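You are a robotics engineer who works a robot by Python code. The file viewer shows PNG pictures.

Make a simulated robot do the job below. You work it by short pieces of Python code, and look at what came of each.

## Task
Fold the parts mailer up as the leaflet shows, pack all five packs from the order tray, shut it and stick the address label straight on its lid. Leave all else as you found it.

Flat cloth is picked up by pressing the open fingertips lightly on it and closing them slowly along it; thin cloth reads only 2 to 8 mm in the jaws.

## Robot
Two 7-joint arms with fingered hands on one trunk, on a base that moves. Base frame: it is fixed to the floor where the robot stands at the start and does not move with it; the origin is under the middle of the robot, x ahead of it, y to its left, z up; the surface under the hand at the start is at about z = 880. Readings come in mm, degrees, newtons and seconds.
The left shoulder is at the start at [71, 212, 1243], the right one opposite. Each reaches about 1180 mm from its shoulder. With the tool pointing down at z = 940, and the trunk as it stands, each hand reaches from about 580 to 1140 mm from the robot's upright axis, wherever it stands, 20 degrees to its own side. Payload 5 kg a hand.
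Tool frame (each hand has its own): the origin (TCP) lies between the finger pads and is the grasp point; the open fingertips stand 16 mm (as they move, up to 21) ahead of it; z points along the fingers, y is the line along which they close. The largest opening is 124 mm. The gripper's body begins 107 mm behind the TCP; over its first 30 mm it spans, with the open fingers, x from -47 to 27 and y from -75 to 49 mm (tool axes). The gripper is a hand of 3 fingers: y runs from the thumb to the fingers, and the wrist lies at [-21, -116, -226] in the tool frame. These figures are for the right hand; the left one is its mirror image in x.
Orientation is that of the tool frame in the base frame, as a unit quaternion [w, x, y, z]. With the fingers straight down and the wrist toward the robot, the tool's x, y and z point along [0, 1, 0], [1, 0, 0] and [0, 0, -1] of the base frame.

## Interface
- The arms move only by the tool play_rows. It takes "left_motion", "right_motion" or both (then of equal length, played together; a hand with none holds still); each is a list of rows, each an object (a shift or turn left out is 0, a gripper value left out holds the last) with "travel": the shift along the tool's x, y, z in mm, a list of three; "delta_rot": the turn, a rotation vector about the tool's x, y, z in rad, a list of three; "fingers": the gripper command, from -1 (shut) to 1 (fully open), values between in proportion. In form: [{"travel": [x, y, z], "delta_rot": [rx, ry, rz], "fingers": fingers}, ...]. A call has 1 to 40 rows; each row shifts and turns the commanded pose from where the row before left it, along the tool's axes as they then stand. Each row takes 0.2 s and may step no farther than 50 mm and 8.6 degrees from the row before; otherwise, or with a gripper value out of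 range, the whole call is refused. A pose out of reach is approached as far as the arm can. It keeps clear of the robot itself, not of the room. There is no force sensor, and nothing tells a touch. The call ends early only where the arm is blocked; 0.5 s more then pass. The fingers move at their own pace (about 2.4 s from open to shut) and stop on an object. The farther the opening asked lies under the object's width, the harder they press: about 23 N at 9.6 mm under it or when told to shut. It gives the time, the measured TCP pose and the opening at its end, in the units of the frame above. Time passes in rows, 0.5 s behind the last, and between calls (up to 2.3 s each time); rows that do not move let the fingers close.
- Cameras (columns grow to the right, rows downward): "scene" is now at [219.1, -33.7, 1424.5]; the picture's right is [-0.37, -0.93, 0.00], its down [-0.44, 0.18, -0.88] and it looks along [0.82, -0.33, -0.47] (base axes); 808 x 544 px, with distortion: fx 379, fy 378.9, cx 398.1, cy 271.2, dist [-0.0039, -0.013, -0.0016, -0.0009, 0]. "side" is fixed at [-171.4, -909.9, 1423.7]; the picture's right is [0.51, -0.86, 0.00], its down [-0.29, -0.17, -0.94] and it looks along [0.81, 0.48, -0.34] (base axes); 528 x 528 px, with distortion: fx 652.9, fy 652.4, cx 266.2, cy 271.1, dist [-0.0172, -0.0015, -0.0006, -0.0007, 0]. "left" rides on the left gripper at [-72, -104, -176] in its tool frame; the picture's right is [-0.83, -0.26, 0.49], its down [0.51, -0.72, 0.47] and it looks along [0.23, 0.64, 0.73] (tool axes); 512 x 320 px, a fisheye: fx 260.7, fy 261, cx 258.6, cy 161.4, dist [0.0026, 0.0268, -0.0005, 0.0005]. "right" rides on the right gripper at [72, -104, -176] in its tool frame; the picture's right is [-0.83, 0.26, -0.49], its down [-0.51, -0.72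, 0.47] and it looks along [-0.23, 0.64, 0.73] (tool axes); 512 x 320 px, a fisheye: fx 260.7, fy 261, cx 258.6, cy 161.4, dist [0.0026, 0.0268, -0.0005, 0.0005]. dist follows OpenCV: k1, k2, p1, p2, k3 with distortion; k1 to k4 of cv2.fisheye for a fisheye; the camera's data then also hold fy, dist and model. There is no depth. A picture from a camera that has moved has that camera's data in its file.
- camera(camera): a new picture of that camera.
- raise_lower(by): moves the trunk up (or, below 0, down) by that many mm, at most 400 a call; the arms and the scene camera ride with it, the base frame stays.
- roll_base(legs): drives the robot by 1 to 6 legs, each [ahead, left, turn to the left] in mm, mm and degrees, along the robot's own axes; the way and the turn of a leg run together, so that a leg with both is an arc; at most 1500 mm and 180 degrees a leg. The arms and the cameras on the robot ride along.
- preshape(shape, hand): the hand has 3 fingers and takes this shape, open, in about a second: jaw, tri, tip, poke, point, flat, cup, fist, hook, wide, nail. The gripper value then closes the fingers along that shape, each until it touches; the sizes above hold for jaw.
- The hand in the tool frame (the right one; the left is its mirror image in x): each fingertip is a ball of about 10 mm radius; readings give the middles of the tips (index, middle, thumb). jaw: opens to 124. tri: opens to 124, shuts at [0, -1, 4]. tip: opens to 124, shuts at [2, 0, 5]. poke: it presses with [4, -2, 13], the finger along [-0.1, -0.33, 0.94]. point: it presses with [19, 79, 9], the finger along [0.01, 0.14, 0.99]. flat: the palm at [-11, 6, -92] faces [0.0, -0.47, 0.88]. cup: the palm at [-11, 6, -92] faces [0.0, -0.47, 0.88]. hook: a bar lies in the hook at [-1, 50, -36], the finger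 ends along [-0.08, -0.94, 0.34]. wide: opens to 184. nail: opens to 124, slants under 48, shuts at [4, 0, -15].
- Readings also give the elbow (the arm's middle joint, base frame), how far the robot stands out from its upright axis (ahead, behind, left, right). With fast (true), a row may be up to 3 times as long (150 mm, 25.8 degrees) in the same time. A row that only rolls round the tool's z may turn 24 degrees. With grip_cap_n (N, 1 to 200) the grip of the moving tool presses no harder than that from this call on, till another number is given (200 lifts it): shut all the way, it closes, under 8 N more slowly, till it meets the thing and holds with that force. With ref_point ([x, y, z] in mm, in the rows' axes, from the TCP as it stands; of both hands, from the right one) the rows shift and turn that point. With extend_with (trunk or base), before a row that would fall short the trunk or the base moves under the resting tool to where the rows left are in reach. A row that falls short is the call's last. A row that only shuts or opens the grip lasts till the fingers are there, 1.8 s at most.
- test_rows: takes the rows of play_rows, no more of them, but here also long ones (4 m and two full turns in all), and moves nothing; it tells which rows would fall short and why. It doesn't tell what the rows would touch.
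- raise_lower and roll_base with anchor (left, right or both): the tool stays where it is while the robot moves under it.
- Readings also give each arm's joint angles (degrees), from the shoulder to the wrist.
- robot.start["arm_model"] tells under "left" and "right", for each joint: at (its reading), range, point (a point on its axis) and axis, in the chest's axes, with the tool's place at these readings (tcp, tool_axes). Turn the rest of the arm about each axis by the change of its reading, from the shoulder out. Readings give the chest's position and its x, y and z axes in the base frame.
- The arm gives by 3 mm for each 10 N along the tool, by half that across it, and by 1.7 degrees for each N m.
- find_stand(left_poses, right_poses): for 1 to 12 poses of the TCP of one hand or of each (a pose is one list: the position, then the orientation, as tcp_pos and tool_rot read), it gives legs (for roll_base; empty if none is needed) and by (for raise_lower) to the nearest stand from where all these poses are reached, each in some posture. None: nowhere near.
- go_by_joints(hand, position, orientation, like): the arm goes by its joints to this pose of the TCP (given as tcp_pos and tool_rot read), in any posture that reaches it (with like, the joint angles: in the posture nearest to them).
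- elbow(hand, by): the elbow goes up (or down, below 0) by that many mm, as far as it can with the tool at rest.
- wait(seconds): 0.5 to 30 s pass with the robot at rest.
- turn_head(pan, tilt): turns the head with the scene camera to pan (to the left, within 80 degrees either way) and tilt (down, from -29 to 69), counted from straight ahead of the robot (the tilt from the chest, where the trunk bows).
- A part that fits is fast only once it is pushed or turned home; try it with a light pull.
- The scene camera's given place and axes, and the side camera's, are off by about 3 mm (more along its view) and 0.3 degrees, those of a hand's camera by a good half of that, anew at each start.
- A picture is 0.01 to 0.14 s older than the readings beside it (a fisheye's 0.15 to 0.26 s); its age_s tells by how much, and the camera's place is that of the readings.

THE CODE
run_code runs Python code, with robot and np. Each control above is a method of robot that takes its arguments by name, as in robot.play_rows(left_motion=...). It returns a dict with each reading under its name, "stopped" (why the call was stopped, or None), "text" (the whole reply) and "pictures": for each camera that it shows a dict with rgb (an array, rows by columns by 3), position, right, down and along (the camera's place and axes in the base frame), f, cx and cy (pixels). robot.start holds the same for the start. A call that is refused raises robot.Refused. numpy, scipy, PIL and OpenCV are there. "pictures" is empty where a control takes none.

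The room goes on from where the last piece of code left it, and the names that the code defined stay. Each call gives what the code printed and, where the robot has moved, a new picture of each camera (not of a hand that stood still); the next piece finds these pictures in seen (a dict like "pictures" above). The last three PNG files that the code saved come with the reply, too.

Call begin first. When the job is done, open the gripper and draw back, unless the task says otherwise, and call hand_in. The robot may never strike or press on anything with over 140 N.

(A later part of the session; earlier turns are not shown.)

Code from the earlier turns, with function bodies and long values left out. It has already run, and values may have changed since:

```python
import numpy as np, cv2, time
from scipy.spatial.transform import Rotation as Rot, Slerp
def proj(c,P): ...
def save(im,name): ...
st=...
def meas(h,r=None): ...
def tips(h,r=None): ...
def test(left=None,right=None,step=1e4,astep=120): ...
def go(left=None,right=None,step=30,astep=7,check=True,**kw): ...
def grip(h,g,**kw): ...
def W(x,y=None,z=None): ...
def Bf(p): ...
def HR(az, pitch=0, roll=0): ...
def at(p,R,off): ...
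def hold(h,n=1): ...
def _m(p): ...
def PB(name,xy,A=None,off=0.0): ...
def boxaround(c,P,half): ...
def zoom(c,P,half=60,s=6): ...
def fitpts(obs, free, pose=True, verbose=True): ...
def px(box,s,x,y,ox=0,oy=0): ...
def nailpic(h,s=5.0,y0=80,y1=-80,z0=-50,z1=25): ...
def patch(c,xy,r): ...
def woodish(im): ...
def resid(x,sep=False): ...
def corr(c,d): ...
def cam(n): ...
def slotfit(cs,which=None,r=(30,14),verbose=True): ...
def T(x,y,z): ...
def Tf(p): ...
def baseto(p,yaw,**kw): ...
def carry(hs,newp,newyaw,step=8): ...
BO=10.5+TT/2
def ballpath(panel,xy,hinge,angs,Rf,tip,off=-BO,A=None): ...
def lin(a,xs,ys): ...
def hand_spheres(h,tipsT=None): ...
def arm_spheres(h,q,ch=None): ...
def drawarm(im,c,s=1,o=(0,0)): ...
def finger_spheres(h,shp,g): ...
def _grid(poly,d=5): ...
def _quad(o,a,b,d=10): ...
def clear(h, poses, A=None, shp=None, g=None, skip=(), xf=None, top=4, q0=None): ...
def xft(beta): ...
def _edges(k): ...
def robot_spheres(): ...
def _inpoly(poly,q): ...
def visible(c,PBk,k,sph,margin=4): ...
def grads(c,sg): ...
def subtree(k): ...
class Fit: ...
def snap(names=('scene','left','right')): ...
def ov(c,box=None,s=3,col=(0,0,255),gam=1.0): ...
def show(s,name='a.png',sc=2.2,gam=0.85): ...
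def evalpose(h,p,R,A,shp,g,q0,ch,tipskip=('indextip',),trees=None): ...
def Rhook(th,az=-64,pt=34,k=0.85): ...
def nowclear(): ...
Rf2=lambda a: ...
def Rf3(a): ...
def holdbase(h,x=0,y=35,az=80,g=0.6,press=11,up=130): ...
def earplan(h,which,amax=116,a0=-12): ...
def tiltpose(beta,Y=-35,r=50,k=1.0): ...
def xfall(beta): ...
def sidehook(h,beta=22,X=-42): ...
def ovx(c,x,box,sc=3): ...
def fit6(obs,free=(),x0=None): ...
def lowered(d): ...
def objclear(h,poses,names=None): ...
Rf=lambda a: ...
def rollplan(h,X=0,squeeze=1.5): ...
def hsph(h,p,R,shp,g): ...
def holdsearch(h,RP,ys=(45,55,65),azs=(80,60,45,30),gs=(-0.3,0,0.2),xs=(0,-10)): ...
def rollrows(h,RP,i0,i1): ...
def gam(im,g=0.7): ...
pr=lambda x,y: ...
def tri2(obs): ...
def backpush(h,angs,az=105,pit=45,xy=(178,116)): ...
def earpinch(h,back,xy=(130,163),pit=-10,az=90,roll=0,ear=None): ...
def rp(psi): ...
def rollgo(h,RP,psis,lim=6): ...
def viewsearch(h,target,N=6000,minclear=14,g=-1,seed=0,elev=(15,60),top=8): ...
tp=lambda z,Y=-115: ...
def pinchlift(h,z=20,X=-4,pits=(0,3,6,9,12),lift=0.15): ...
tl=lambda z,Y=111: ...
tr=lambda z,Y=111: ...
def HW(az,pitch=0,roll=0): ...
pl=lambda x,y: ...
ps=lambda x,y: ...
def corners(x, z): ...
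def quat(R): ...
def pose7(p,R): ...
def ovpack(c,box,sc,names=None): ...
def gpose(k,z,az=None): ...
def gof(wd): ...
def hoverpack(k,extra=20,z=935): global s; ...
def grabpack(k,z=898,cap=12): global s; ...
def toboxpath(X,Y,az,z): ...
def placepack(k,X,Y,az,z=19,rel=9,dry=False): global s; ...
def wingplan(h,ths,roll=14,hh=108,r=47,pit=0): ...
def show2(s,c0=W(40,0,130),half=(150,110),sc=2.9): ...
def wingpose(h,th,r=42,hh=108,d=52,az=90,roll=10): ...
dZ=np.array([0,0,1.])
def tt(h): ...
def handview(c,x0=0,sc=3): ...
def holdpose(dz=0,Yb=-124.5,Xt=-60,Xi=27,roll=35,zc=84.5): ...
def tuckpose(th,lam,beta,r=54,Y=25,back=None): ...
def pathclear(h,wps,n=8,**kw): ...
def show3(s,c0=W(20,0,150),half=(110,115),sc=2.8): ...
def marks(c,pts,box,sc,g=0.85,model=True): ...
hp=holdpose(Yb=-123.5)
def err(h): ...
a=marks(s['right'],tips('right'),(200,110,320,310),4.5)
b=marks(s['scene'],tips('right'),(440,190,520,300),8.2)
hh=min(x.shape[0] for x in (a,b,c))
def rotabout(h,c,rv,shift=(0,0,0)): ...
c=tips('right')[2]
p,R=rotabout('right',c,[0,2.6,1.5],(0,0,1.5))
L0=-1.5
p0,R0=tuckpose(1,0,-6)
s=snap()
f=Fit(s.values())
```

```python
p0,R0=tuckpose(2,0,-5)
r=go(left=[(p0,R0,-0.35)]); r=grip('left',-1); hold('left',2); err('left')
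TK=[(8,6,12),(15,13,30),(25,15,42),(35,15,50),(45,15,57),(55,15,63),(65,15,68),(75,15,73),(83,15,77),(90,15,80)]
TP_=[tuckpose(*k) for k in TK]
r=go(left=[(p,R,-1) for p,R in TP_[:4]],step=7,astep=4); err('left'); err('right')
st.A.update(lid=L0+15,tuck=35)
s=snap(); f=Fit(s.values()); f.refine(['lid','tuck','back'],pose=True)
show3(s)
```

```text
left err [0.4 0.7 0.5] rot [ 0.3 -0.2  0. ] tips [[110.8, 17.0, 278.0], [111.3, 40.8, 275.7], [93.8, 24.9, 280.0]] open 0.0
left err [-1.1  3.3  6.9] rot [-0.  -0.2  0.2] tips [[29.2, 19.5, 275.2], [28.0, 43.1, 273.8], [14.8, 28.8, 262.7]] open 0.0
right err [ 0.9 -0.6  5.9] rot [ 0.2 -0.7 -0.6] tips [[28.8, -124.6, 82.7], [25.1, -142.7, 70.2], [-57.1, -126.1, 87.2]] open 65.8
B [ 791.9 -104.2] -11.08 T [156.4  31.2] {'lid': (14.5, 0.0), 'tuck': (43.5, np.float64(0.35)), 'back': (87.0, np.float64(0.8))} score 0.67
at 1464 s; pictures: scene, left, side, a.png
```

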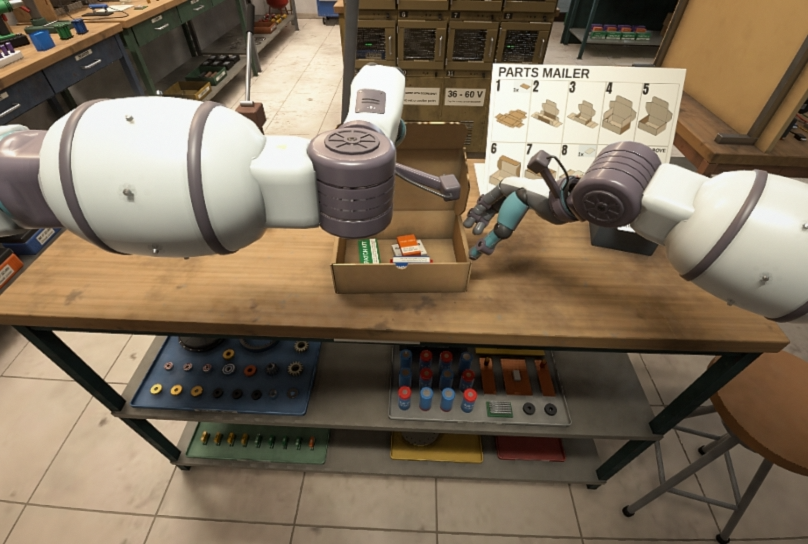

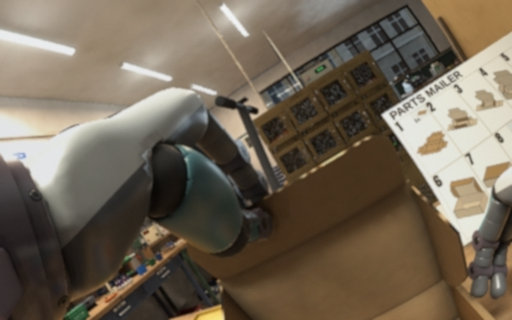

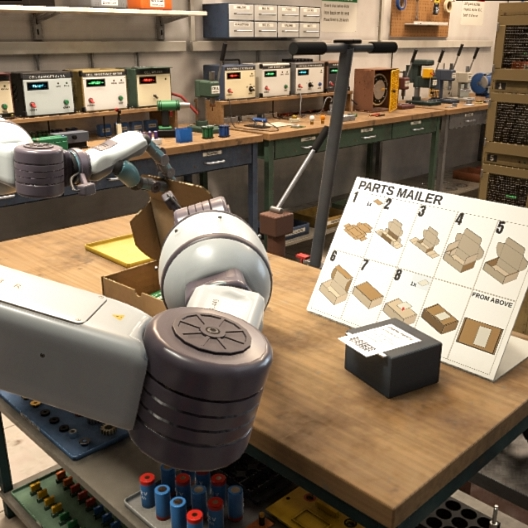

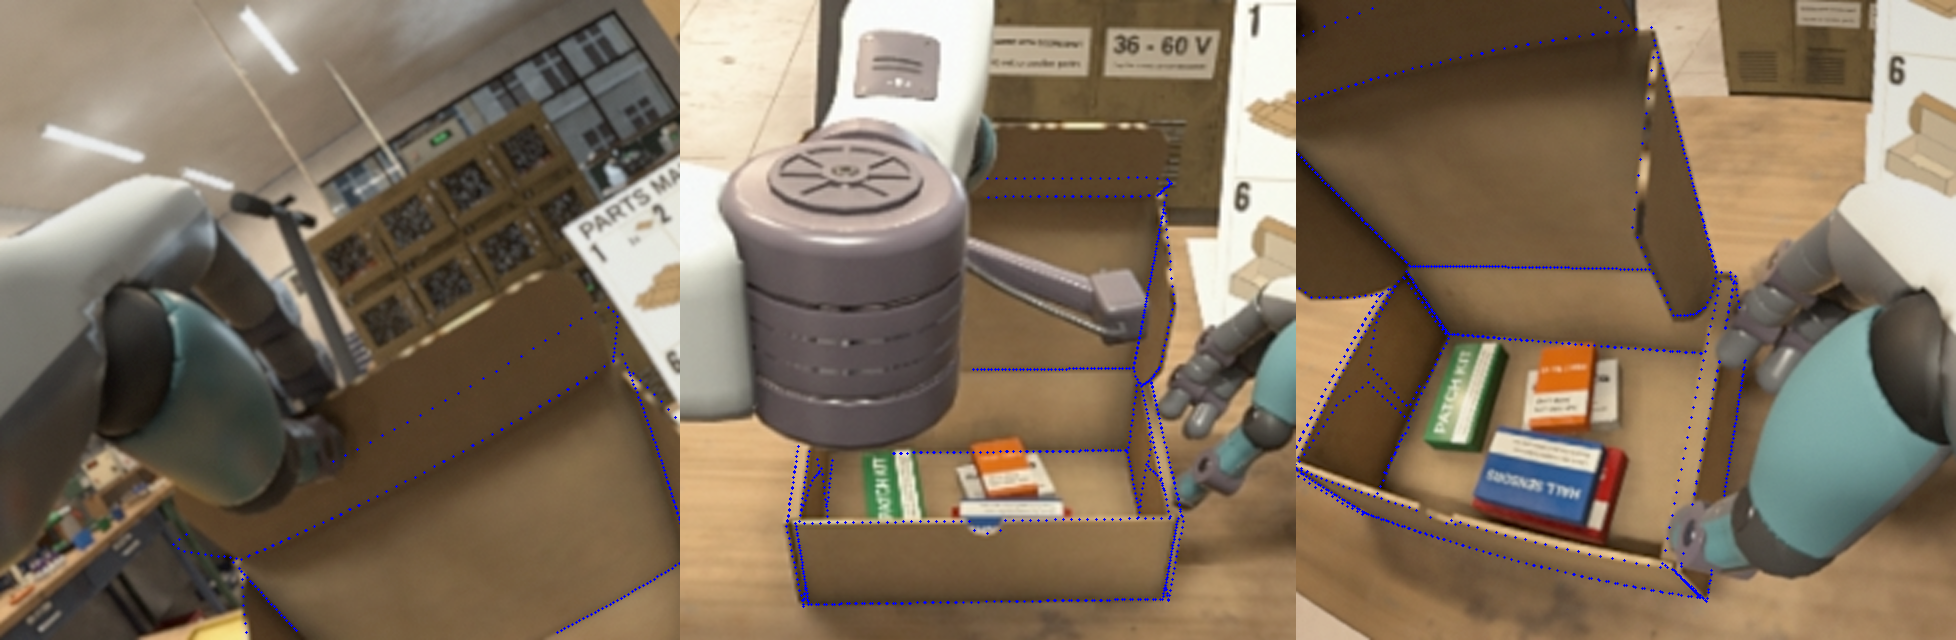

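```python
st.A['tuck']=22
print(f.scan('tuck',18,step=1,names=['tuck']))
f.refine(['lid','tuck','back'],pose=True)
show3(s); err('left'); err('right')
print(np.round(PB('lid',(300,25)),1),np.round(PB('tuck',(354,25)),1),np.round(Bf(st.cmd['left'][0]),1))
```

```text
(np.float64(0.7394180264048041), np.float64(22.0))
B [ 791.9 -103.7] -11.08 T [156.3  31.7] {'lid': (14.5, 0.0), 'tuck': (21.5, np.float64(0.75)), 'back': (87.0, np.float64(0.8))} score 0.75
left err [-0.9  3.4  6.9] rot [-0.1 -0.2  0.2] tips [[33.1, 15.2, 275.2], [32.9, 39.0, 273.8], [19.2, 25.2, 262.7]] open 0.0
right err [ 0.9 -0.6  5.9] rot [ 0.2 -0.7 -0.6] tips [[26.6, -128.7, 82.7], [22.1, -146.6, 70.2], [-59.3, -126.5, 87.2]] open 65.8
[ 50.4  25.  221.6] [ 21.   25.  266.9] [ 24.7  21.1 264.6]
at 1464 s; pictures: a.png
```

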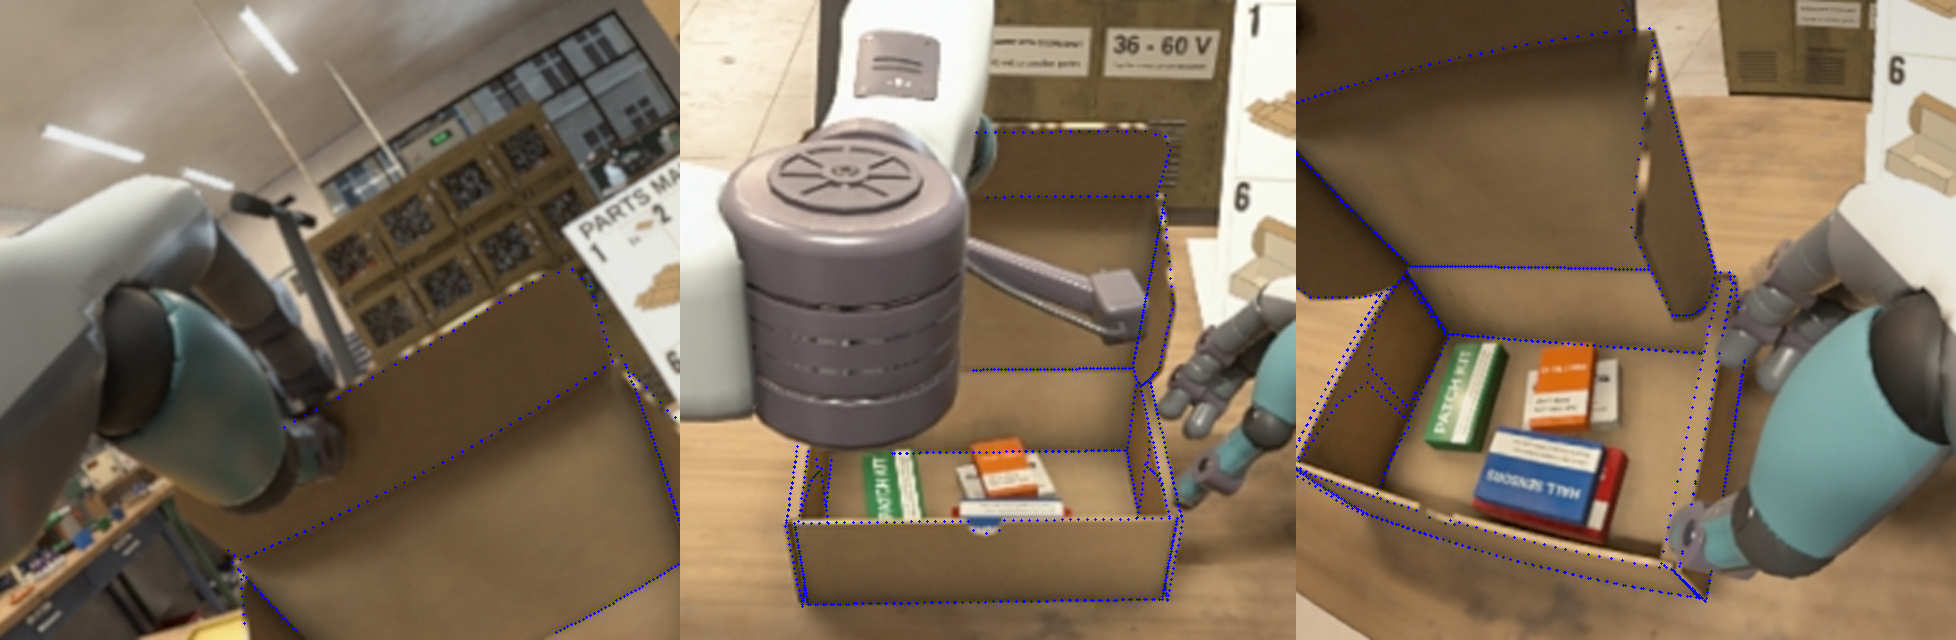

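```python
TK=[(30,15,51),(38,15,55),(46,15,59),(55,15,63),(65,15,68),(75,15,73),(83,15,77),(90,15,80)]
TP_=[tuckpose(*k,Y=21) for k in TK]
for k,(p,R) in zip(TK,TP_): print(k,np.round(Bf(p),1))
r=go(left=[(p,R,-1) for p,R in TP_[:4]],step=5,astep=3); err('left'); err('right')
st.A.update(lid=L0+15,tuck=50)
s=snap(); f=Fit(s.values()); print(f.scan('tuck',18,step=1,names=['tuck'])); f.refine(['lid','tuck','back'],pose=True)
show3(s)
```

```text
(30, 15, 51) [ 14.8  21.  265.7]
(38, 15, 55) [  9.3  21.  260.2]
(46, 15, 59) [  4.6  21.  254. ]
(55, 15, 63) [  0.3  21.  246.3]
(65, 15, 68) [ -3.   21.  237.2]
(75, 15, 73) [ -4.6  21.  227.5]
(83, 15, 77) [ -4.8  21.  219.7]
(90, 15, 80) [ -4.  21. 213.]
left err [-3.   1.9  6.9] rot [-0.2 -0.5  0.2] tips [[5.7, 15.2, 258.2], [5.5, 39.6, 258.9], [-4.5, 23.6, 244.6]] open 0.5
right err [ 0.1 -1.7  5. ] rot [ 0.1 -0.5 -0.8] tips [[24.1, -128.6, 82.2], [21.2, -147.9, 69.2], [-60.1, -127.5, 86.4]] open 64.2
(np.float64(0.5235036724060076), np.float64(49.0))
B [ 792.4 -103.7] -11.08 T [156.8  31.8] {'lid': (15.5, 0.0), 'tuck': (47.0, np.float64(0.54)), 'back': (87.0, np.float64(0.85))} score 0.70
at 1467 s; pictures: scene, left, side, a.png
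```

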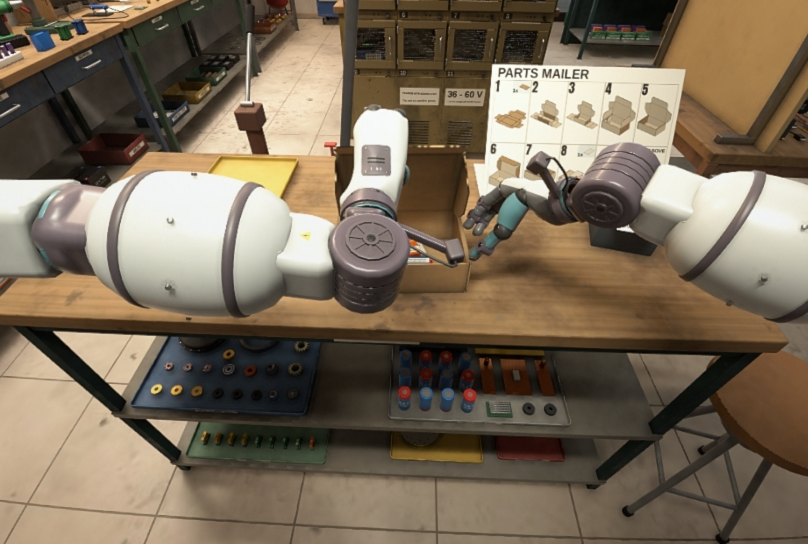

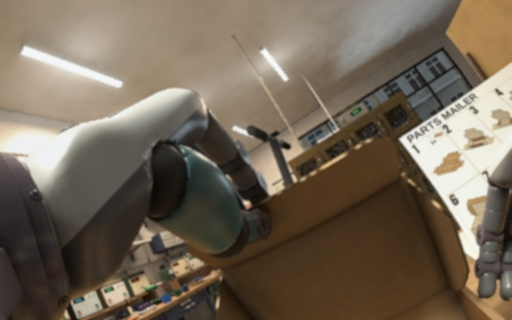

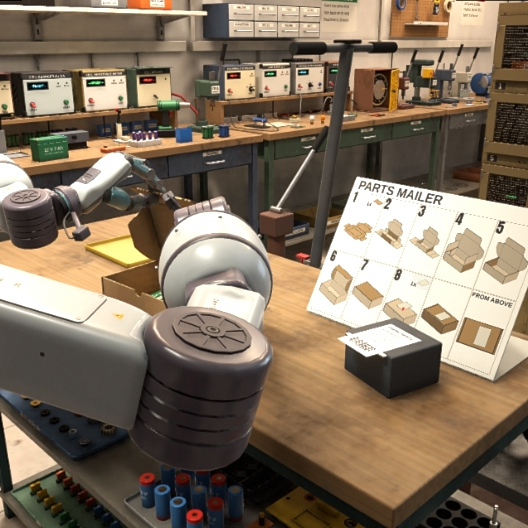

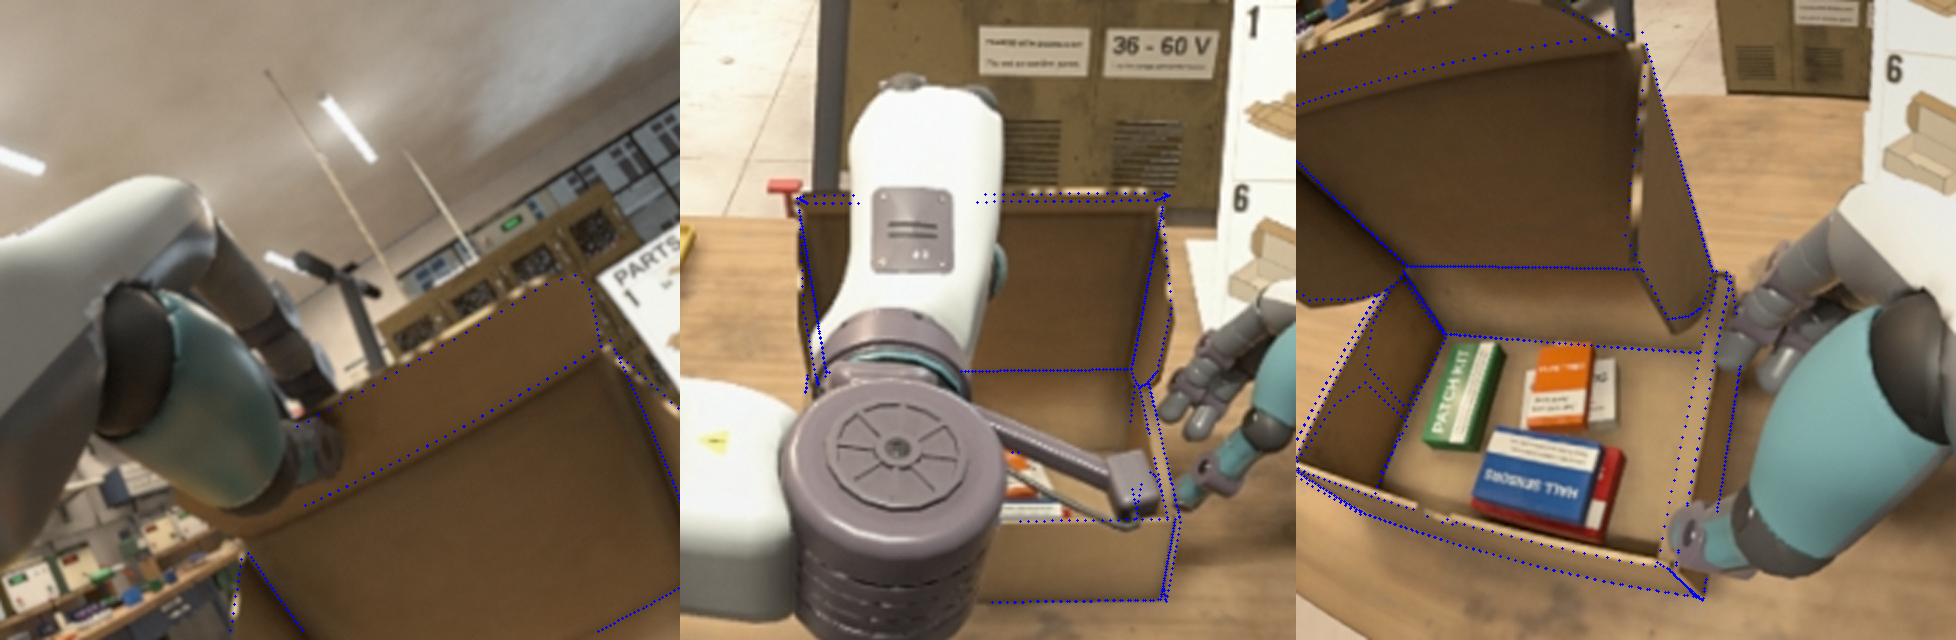

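```python
st.A.update(back=87)
TK=[(65,16,68),(75,16,73),(83,16,77),(91,16,80)]
TP_=[tuckpose(*k,Y=21) for k in TK]
clear('left',TP_[-1:],A={'lid':L0+16,'tuck':90},g=-1,top=12)
r=go(left=[(p,R,-1) for p,R in TP_],step=5,astep=3); err('left'); err('right')
st.A.update(lid=L0+18,tuck=82)
s=snap(); f=Fit(s.values()); print(f.scan('lid',8,step=1,names=['lid','wL','wR'])); print(f.scan('tuck',18,step=1,names=['tuck'])); f.refine(['lid','tuck','back'],pose=True)
show3(s)
```

```text
left clear: [('middletip/tuck', -4, 0), ('indextip/tuck', -3, 0), ('thumbtip/tuck', 0, 0), ('index1/tuck', 6, 0), ('thumb1/tuck', 8, 0), ('middle1/tuck', 13, 0), ('indextip/lid', 38, 0), ('middletip/lid', 38, 0), ('index1/lid', 46, 0), ('thumbtip/lid', 46, 0), ('middle1/lid', 49, 0), ('middletip/wL', 64, 0)]
left err [-1.2  2.2  4.3] rot [ 0.1 -0.7 -0.2] tips [[-2.4, 15.0, 221.0], [-1.3, 39.9, 222.8], [-6.0, 24.7, 203.7]] open 0.4
right err [-0.1 -1.3  4.6] rot [ 0.1 -0.6 -0.6] tips [[23.8, -128.8, 82.3], [20.6, -147.5, 68.8], [-60.7, -127.3, 86.0]] open 65.3
(np.float64(0.8024824535383841), np.float64(14.5))
(np.float64(0.8392927789736255), np.float64(87.0))
B [ 792.9 -103.7] -11.25 T [157.3  31.9] {'lid': (14.5, 0.0), 'tuck': (87.0, np.float64(0.81)), 'back': (87.0, np.float64(0.89))} score 0.76
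at 1469 s; pictures: scene, left, side, a.png
```

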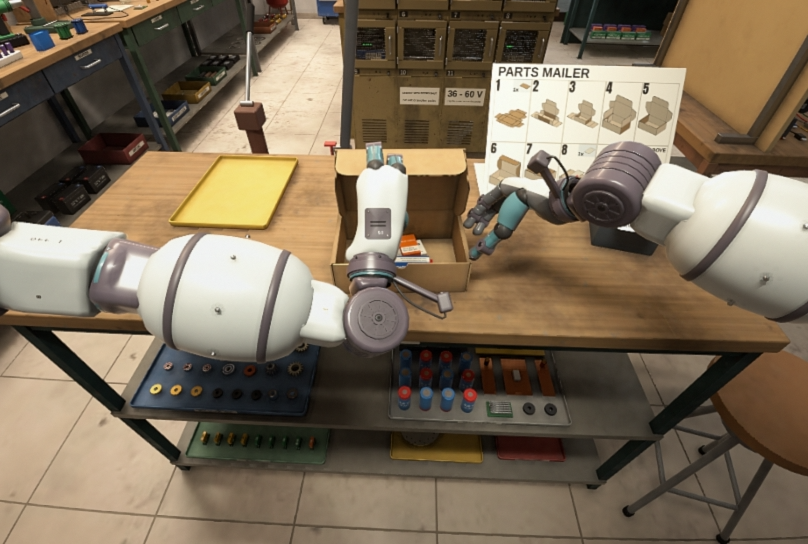

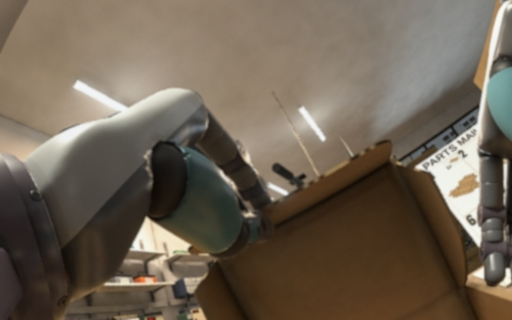

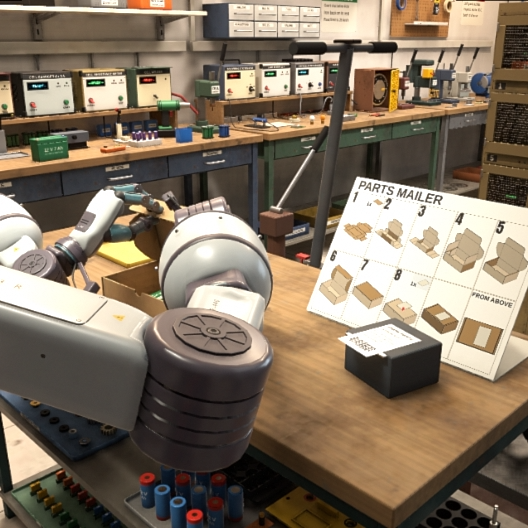

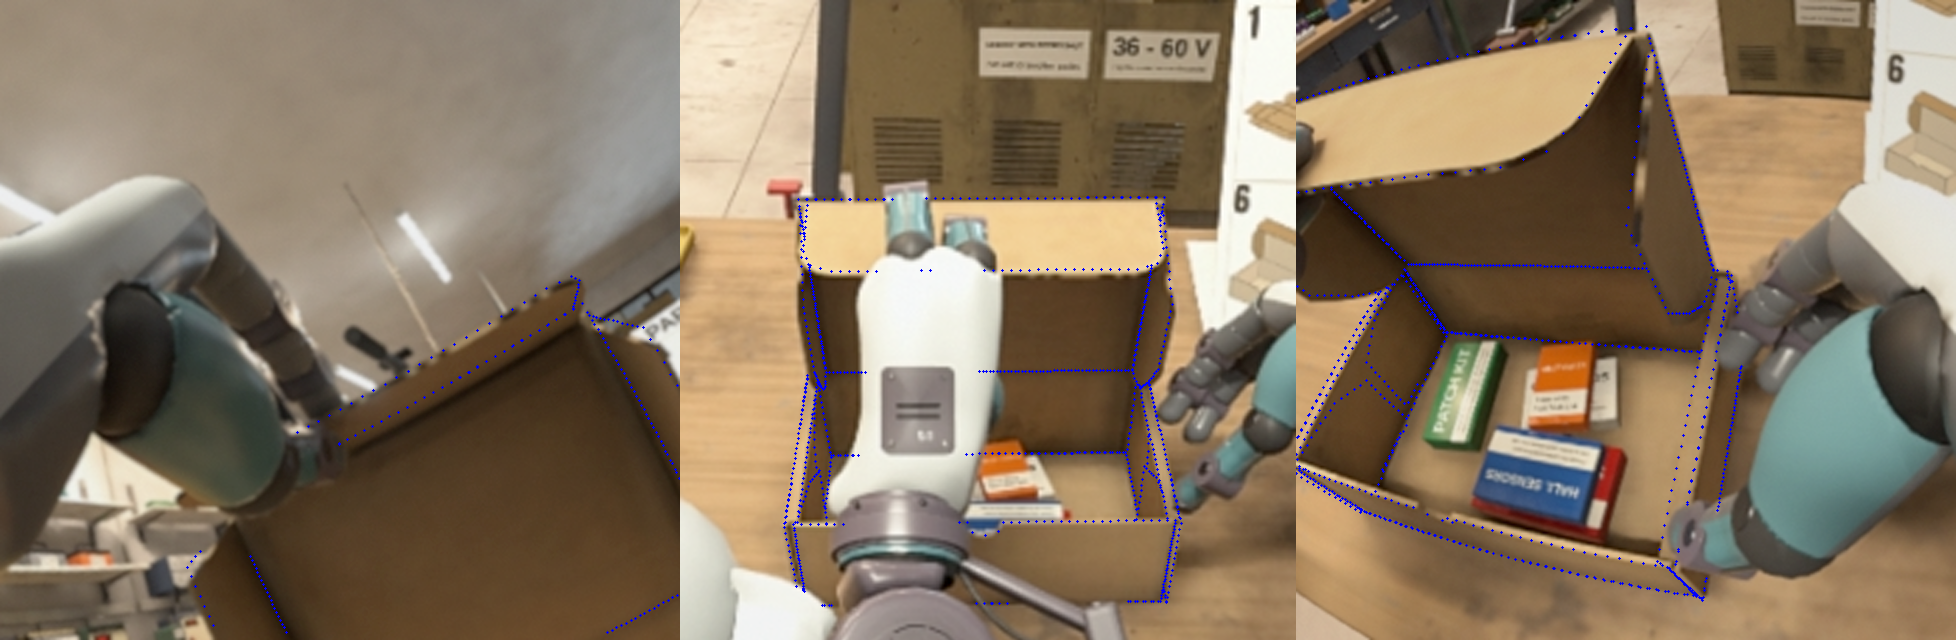

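```python
hold('left',15)
TK=[(80,12,76),(70,8,70),(60,5,62)]
TP_=[tuckpose(*k,Y=22) for k in TK]
r=go(left=[(p,R,-1) for p,R in TP_],step=6,astep=4); err('left')
r=grip('left',-0.4)
p,R=st.cmd['left']
r=go(left=[(p-R[:,2]*50,R,-0.4)],step=12)
st.A.update(lid=L0+4,tuck=58)
s=snap(); f=Fit(s.values()); print(f.scan('lid',8,step=1,names=['lid','wL','wR'])); print(f.scan('tuck',18,step=1,names=['tuck'])); f.refine(['lid','tuck','back','wL','wR'],pose=True)
show3(s); err('right')
```

```text
left err [1.3 0.9 0.2] rot [-0.  -0.   0.1] tips [[37.6, 13.7, 258.0], [38.0, 38.5, 258.9], [27.1, 23.2, 244.3]] open 0.4
(np.float64(0.8251396011529281), np.float64(5.5))
(np.float64(0.8527942083997462), np.float64(60.0))
B [ 791.9 -103.7] -11.08 T [156.3  31.7] {'lid': (5.5, 0.0), 'tuck': (59.5, np.float64(0.83)), 'back': (87.0, np.float64(0.85)), 'wL': (96.0, np.float64(0.83)), 'wR': (89.0, np.float64(0.8))} score 0.77
right err [-0.6 -0.9  3.1] rot [ 0.2 -0.4 -0.3] tips [[25.5, -128.3, 82.3], [20.7, -146.7, 67.2], [-62.5, -126.0, 84.8]] open 65.5
at 1478 s; pictures: scene, left, side, a.png
```

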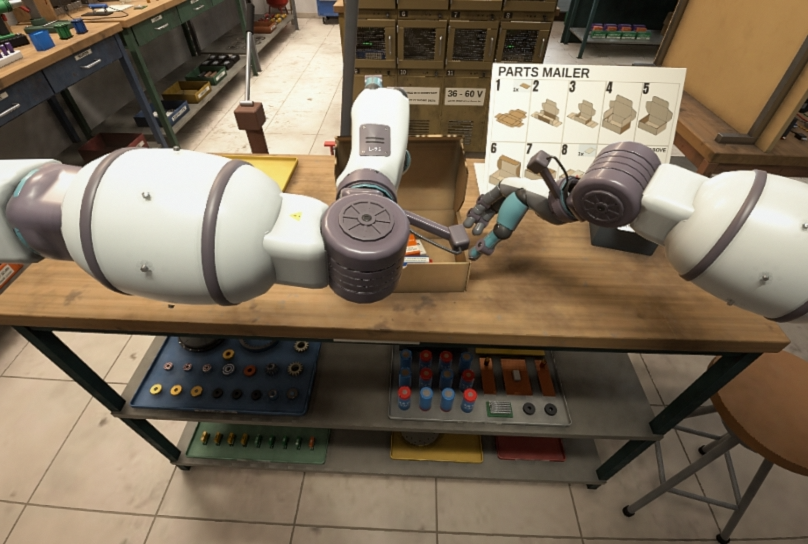

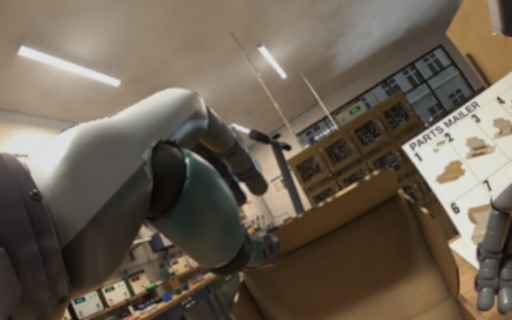

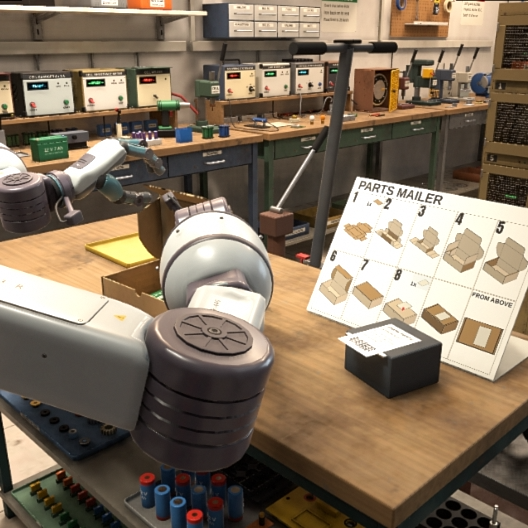

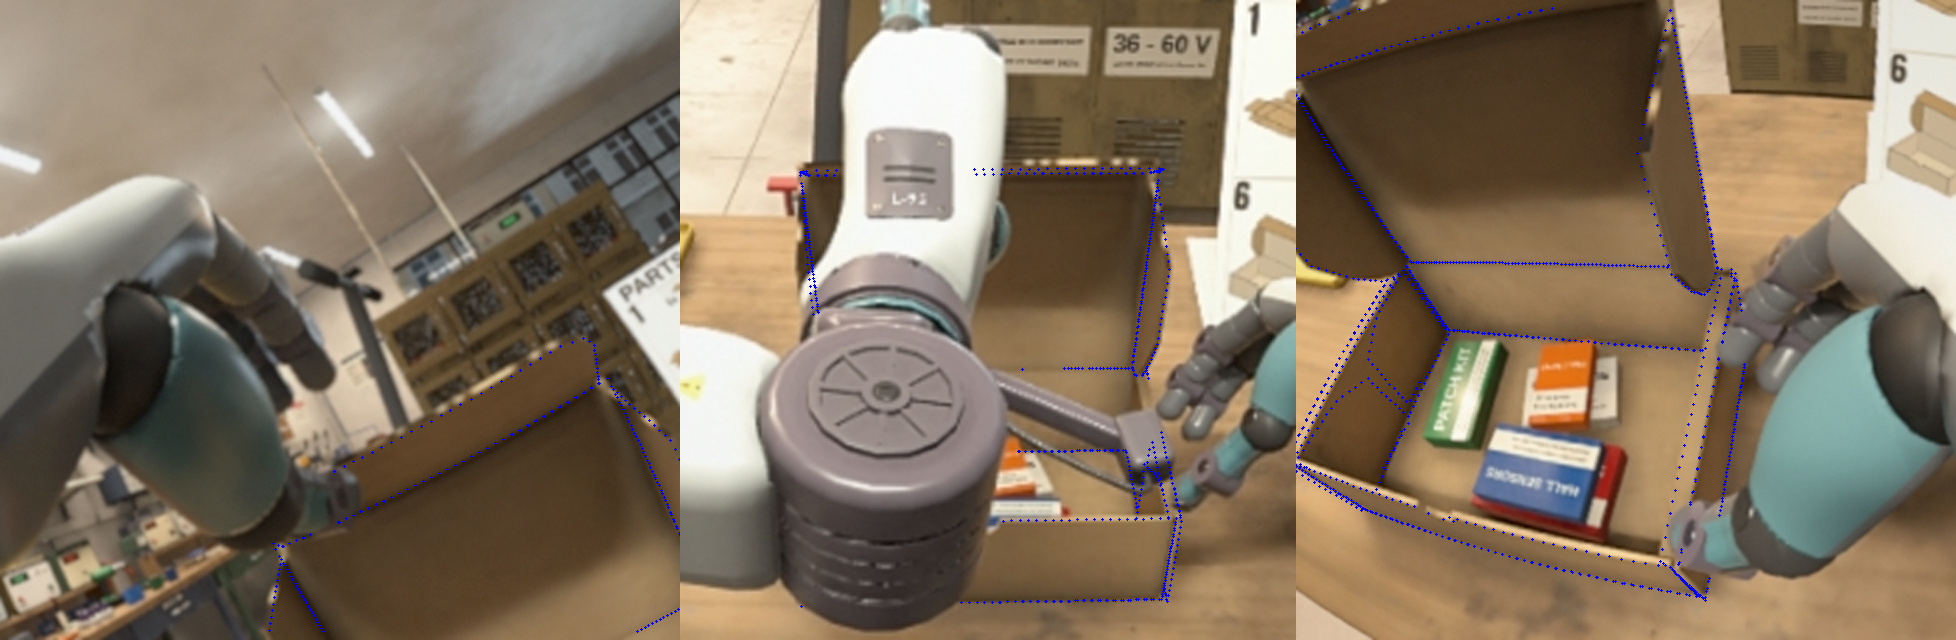

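```python
st.A.update(wL=90,wR=88,tuck=57,lid=5)
dY=W(0,1,0)-W(0,0,0); dX=W(1,0,0)-W(0,0,0)
def holdpose2(dz=0,Yb=-122.5):
    p,R,g=holdpose(Yb=Yb); c=W(-60,Yb,84.5); Q=Rot.from_rotvec(st.BR@np.radians([0,1.6,0.5])).as_matrix()
    return c+Q@(p-c)+dZ*dz,Q@R,g
p,R=st.cmd['right']
r=go(right=[(p+dZ*12,R,hp[2]),holdpose2(7),holdpose2(3)],step=5); err('right')
r=go(right=[holdpose2(-3.5)],step=2.5); err('right')
def AB(phi,th,b=None):
    b=st.A['back'] if b is None else b
    return {'back':b,'lid':180-b-phi,'tuck':th}
def fingpose(phi,l,pitch,d=140,Y=0,gap=0,b=None):
    F=W(PB('lid',(150+l,Y),AB(phi,57,b),-BO-gap)); R=HR(0,pitch,0)
    return at(F,R,[0,d/2,4.5]),R,(d-21)/62-1
def clawpose(phi,th,l=92,r=43,Y=0,gt=0,gf=0,b=None):
    A=AB(phi,th,b); F=PB('lid',(150+l,Y),A,-BO-gf); Tm=PB('tuck',(300+r,Y),A,-BO-gt)
    v=F-Tm; d=np.linalg.norm(v); pit=np.degrees(np.arctan2(v[2],v[0]))+np.degrees(1.5/d); R=HR(0,pit,0)
    return at(W(F),R,[0,d/2,4.5]),R,(d-21)/62-1
CL=[(88,126,-22),(80,121,-20),(72,116,-18),(64,111,-16),(56,106,-15),(48,101,-14),(42,97,-13),(37,94,-13)]
for k in CL:
    p,R,g=fingpose(*k); print(k,np.round(Bf(p),1),end=' '); clear('left',[(p,R)],A=AB(k[0],56),g=g,top=6)
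for phi,th in [(37,56),(37,68),(37,78),(36,88),(30,100),(24,103),(21.5,102)]:
    p,R,g=clawpose(phi,th); print(phi,th,np.round(Bf(p),1),round(g,2),round(np.degrees(np.arcsin((st.BR.T@R)[2,1])),1),'tip',np.round(PB('tuck',(366,0),AB(phi,th)),1),end=' '); clear('left',[(p,R)],A=AB(phi,th),g=g,top=7)
```

```text
right err [ 0.1 -0.8  2.7] rot [ 0.  -0.3  0. ] tips [[26.0, -122.0, 87.3], [22.8, -141.3, 74.0], [-59.7, -123.0, 89.9]] open 65.1
right err [-0.4 -0.1  6.7] rot [ 0.1 -0.7 -0.1] tips [[25.5, -122.1, 84.5], [22.3, -140.6, 71.9], [-60.7, -121.4, 86.5]] open 64.9
(88, 126, -22) [ 24.5   0.  231.4] left clear: [('index1/lid', -7, 0), ('index1/tuck', -6, 0), ('indextip/lid', -4, 0), ('middletip/lid', -1, 0), ('indextip/tuck', 6, 0), ('middle1/lid', 7, 0)]
(80, 121, -20) [  6.7   0.  224. ] left clear: [('index1/lid', -5, 0), ('indextip/lid', -3, 0), ('index1/tuck', -3, 0), ('middletip/lid', -1, 0), ('middle1/lid', 8, 0), ('index0/tuck', 8, 0)]
(72, 116, -18) [ -9.5   0.  214.5] left clear: [('index1/lid', -4, 0), ('indextip/lid', -2, 0), ('middletip/lid', -1, 0), ('index1/tuck', 2, 0), ('index0/tuck', 8, 0), ('index0/lid', 8, 0)]
(64, 111, -16) [-23.8  -0.  203.2] left clear: [('index1/lid', -2, 0), ('indextip/lid', -1, 0), ('middletip/lid', -1, 0), ('index1/tuck', 6, 0), ('index0/tuck', 10, 0), ('index0/lid', 10, 0)]
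(56, 106, -15) [-35.6   0.  191.6] left clear: [('middletip/lid', -1, 0), ('indextip/lid', 0, 0), ('index1/lid', 0, 0), ('index1/tuck', 12, 0), ('middle1/lid', 13, 0), ('index0/tuck', 15, 0)]
(48, 101, -14) [-45.3   0.  178.9] left clear: [('middletip/lid', -1, 0), ('indextip/lid', 0, 0), ('index1/lid', 2, 0), ('middle1/lid', 14, 0), ('index1/tuck', 19, 0), ('index0/lid', 20, 0)]
(42, 97, -13) [-51.1   0.  168.4] left clear: [('middletip/lid', 0, 0), ('indextip/lid', 0, 0), ('index1/lid', 3, 0), ('middle1/lid', 14, 0), ('thumbtip/tuck', 22, 0), ('index0/lid', 24, 0)]
(37, 94, -13) [-54.8   0.  160.7] left clear: [('middletip/lid', -1, 0), ('indextip/lid', 0, 0), ('index1/lid', 4, 0), ('middle1/lid', 15, 0), ('thumbtip/tuck', 26, 0), ('index0/lid', 27, 0)]
37 56 [-34.2  -0.  154.4] 0.28 -12.2 tip [-101.9    0.   143.4] left clear: [('indextip/lid', -1, 0), ('middletip/lid', 0, 0), ('thumbtip/tuck', 0, 0), ('index1/lid', 9, 0), ('middle1/lid', 17, 0), ('thumb1/tuck', 19, 0), ('thumbtip/lid', 32, 0)]
37 68 [-33.8   0.  149.8] 0.23 -7.1 tip [-96.    0.  130.9] left clear: [('indextip/lid', -1, 0), ('thumbtip/tuck', 0, 0), ('middletip/lid', 0, 0), ('index1/lid', 9, 0), ('middle1/lid', 17, 0), ('thumb1/tuck', 19, 0), ('thumbtip/lid', 32, 0)]
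37 78 [-32.7  -0.  146.2] 0.17 -2.9 tip [-89.3   0.  121.6] left clear: [('indextip/lid', -1, 0), ('thumbtip/tuck', 0, 0), ('middletip/lid', 0, 0), ('index1/lid', 10, 0), ('middle1/lid', 18, 0), ('thumb1/tuck', 19, 0), ('thumbtip/lid', 32, 0)]
36 88 [-32.1  -0.  140.9] 0.11 2.3 tip [-81.6   0.  110.8] left clear: [('indextip/lid', -1, 0), ('thumbtip/tuck', 0, 0), ('middletip/lid', 0, 0), ('index1/lid', 10, 0), ('middle1/lid', 18, 0), ('thumb1/tuck', 20, 0), ('thumbtip/lid', 32, 0)]
30 100 [-35.2   0.  125.7] 0.01 13.1 tip [-72.1   0.   87.6] left clear: [('indextip/lid', -1, 0), ('thumbtip/tuck', 0, 0), ('middletip/lid', 0, 0), ('index1/lid', 11, 0), ('middle1/lid', 19, 0), ('thumb1/tuck', 20, 0), ('thumbtip/front', 28, 0)]
24 103 [-39.   -0.  112.8] -0.01 20.3 tip [-69.3   0.   70.9] left clear: [('indextip/lid', -1, 0), ('thumbtip/tuck', 0, 0), ('middletip/lid', 0, 0), ('index1/lid', 11, 0), ('thumbtip/front', 12, 0), ('middle1/lid', 19, 0), ('thumb1/tuck', 20, 0)]
21.5 102 [-40.9   0.  107.7] -0.01 22.4 tip [-70.1   0.   64.5] left clear: [('indextip/lid', -1, 0), ('thumbtip/tuck', 0, 0), ('middletip/lid', 0, 0), ('thumbtip/front', 7, 0), ('index1/lid', 11, 0), ('middle1/lid', 19, 0), ('thumb1/tuck', 20, 0)]
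at 1480 s; pictures: scene, right, side
```

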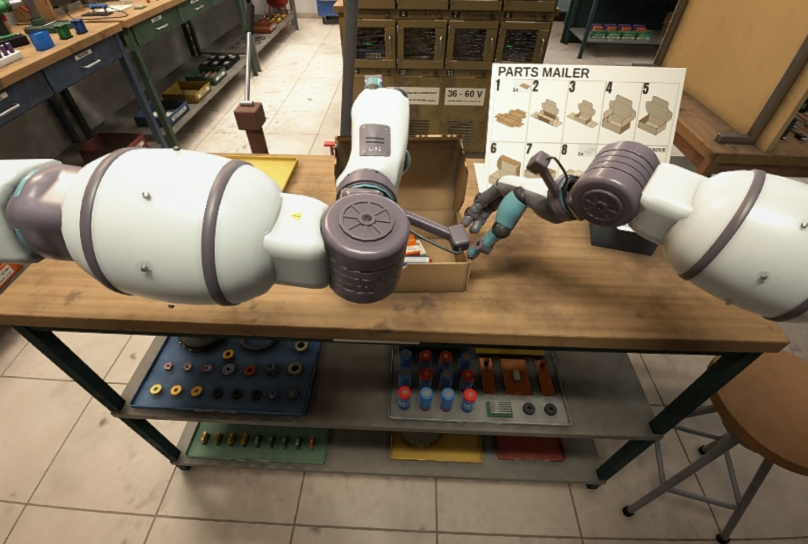

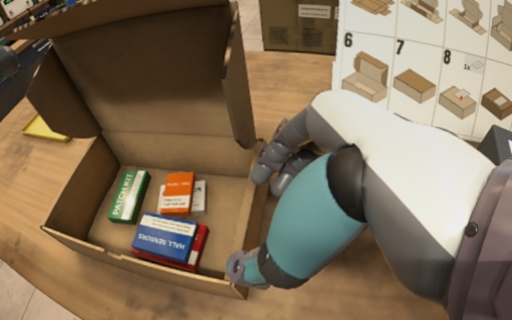

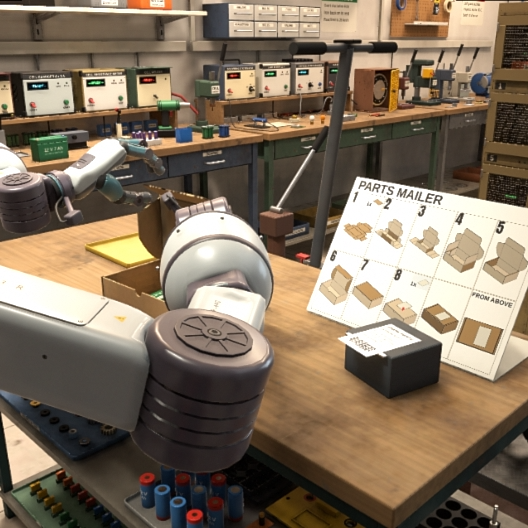

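```python
CL=[(88,128,-22,8),(80,123,-20,6),(72,117,-18,4),(64,111,-16,2),(56,106,-15,1),(48,101,-14,0),(42,97,-13,0),(37,94,-13,0)]
CP=[fingpose(a,b,c,gap=gp) for a,b,c,gp in CL]
pre=fingpose(88,128,-22,gap=24)
wl=[(W(-15,10,320),HR(0,25,0),0.2),(pre[0]+dZ*85,HR(0,-15,0),pre[2]),pre]
pathclear('left',wl)
claw=[clawpose(*k) for k in [(37,56),(37,68),(37,78),(36,88),(30,100),(24,103),(21.5,102)]]
print(test(left=wl+CP+claw))
```

```text
left clear: [('thumb1/tuck', 17, 23), ('index1/lid', 17, 23), ('index1/tuck', 18, 22), ('thumbtip/tuck', 19, 23)]
left {'leaflet': (282, 'index0', 23), 'disp': (405, 'indextip', 23), 'table(arm)': (261, 'wristj', 0)}
every row is in reach
left fingertips at the last pose, as now bent (base frame): [[778.0, -109.0, 995.0], [783.0, -87.0, 995.0], [727.0, -90.0, 975.0]]
at 1480 s; pictures: scene, side
```

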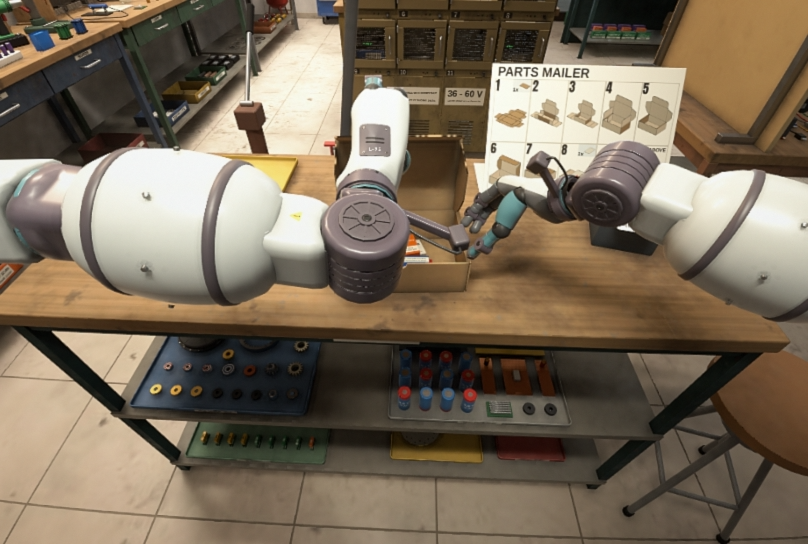

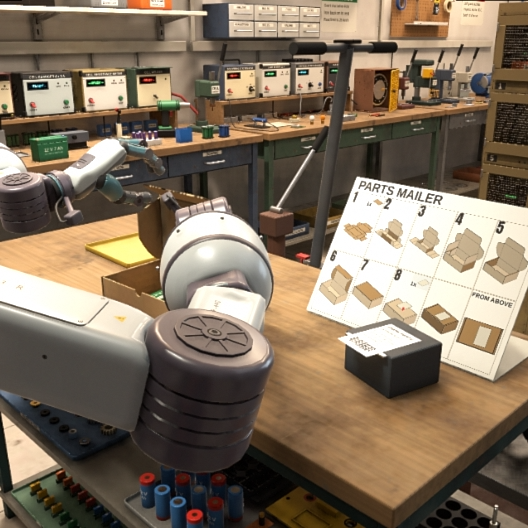

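```python
r=go(left=wl[:2],step=20); hold('left',2); r=go(left=wl[2:],step=15)
r=go(left=CP[:5],step=7,astep=4); err('left'); err('right')
st.A.update(AB(56,56))
s=snap(); f=Fit(s.values()); f.pose(['front','sL','sR','tL','tR','base'],rng=6,yr=2); print(f.scan('lid',10,step=1,names=['lid','wL','wR','tuck'])); print(f.scan('tuck',10,step=1,names=['tuck'])); f.refine(['lid','tuck','back'],pose=True)
show3(s,c0=W(0,0,110))
```

```text
left err [0.6 0.5 2.6] rot [ 0.2 -0.5  0.1] tips [[31.5, -8.7, 173.3], [32.6, 16.4, 171.6], [-102.9, 0.2, 209.3]] open 115.3
right err [-0.5 -0.6  2.3] rot [ 0.1 -0.   0. ] tips [[25.7, -121.7, 80.8], [22.0, -141.1, 66.9], [-60.2, -122.8, 82.7]] open 65.3
(np.float64(0.38997620228981483), np.float64(29.0))
(np.float64(0.4946528742865761), np.float64(55.0))
B [781.4 -91.8] -12.55 T [143.1  40.5] {'lid': (27.0, 0.0), 'tuck': (58.0, np.float64(0.57)), 'back': (87.0, np.float64(0.63))} score 0.54
at 1490 s; pictures: scene, right, left, side, a.png
```

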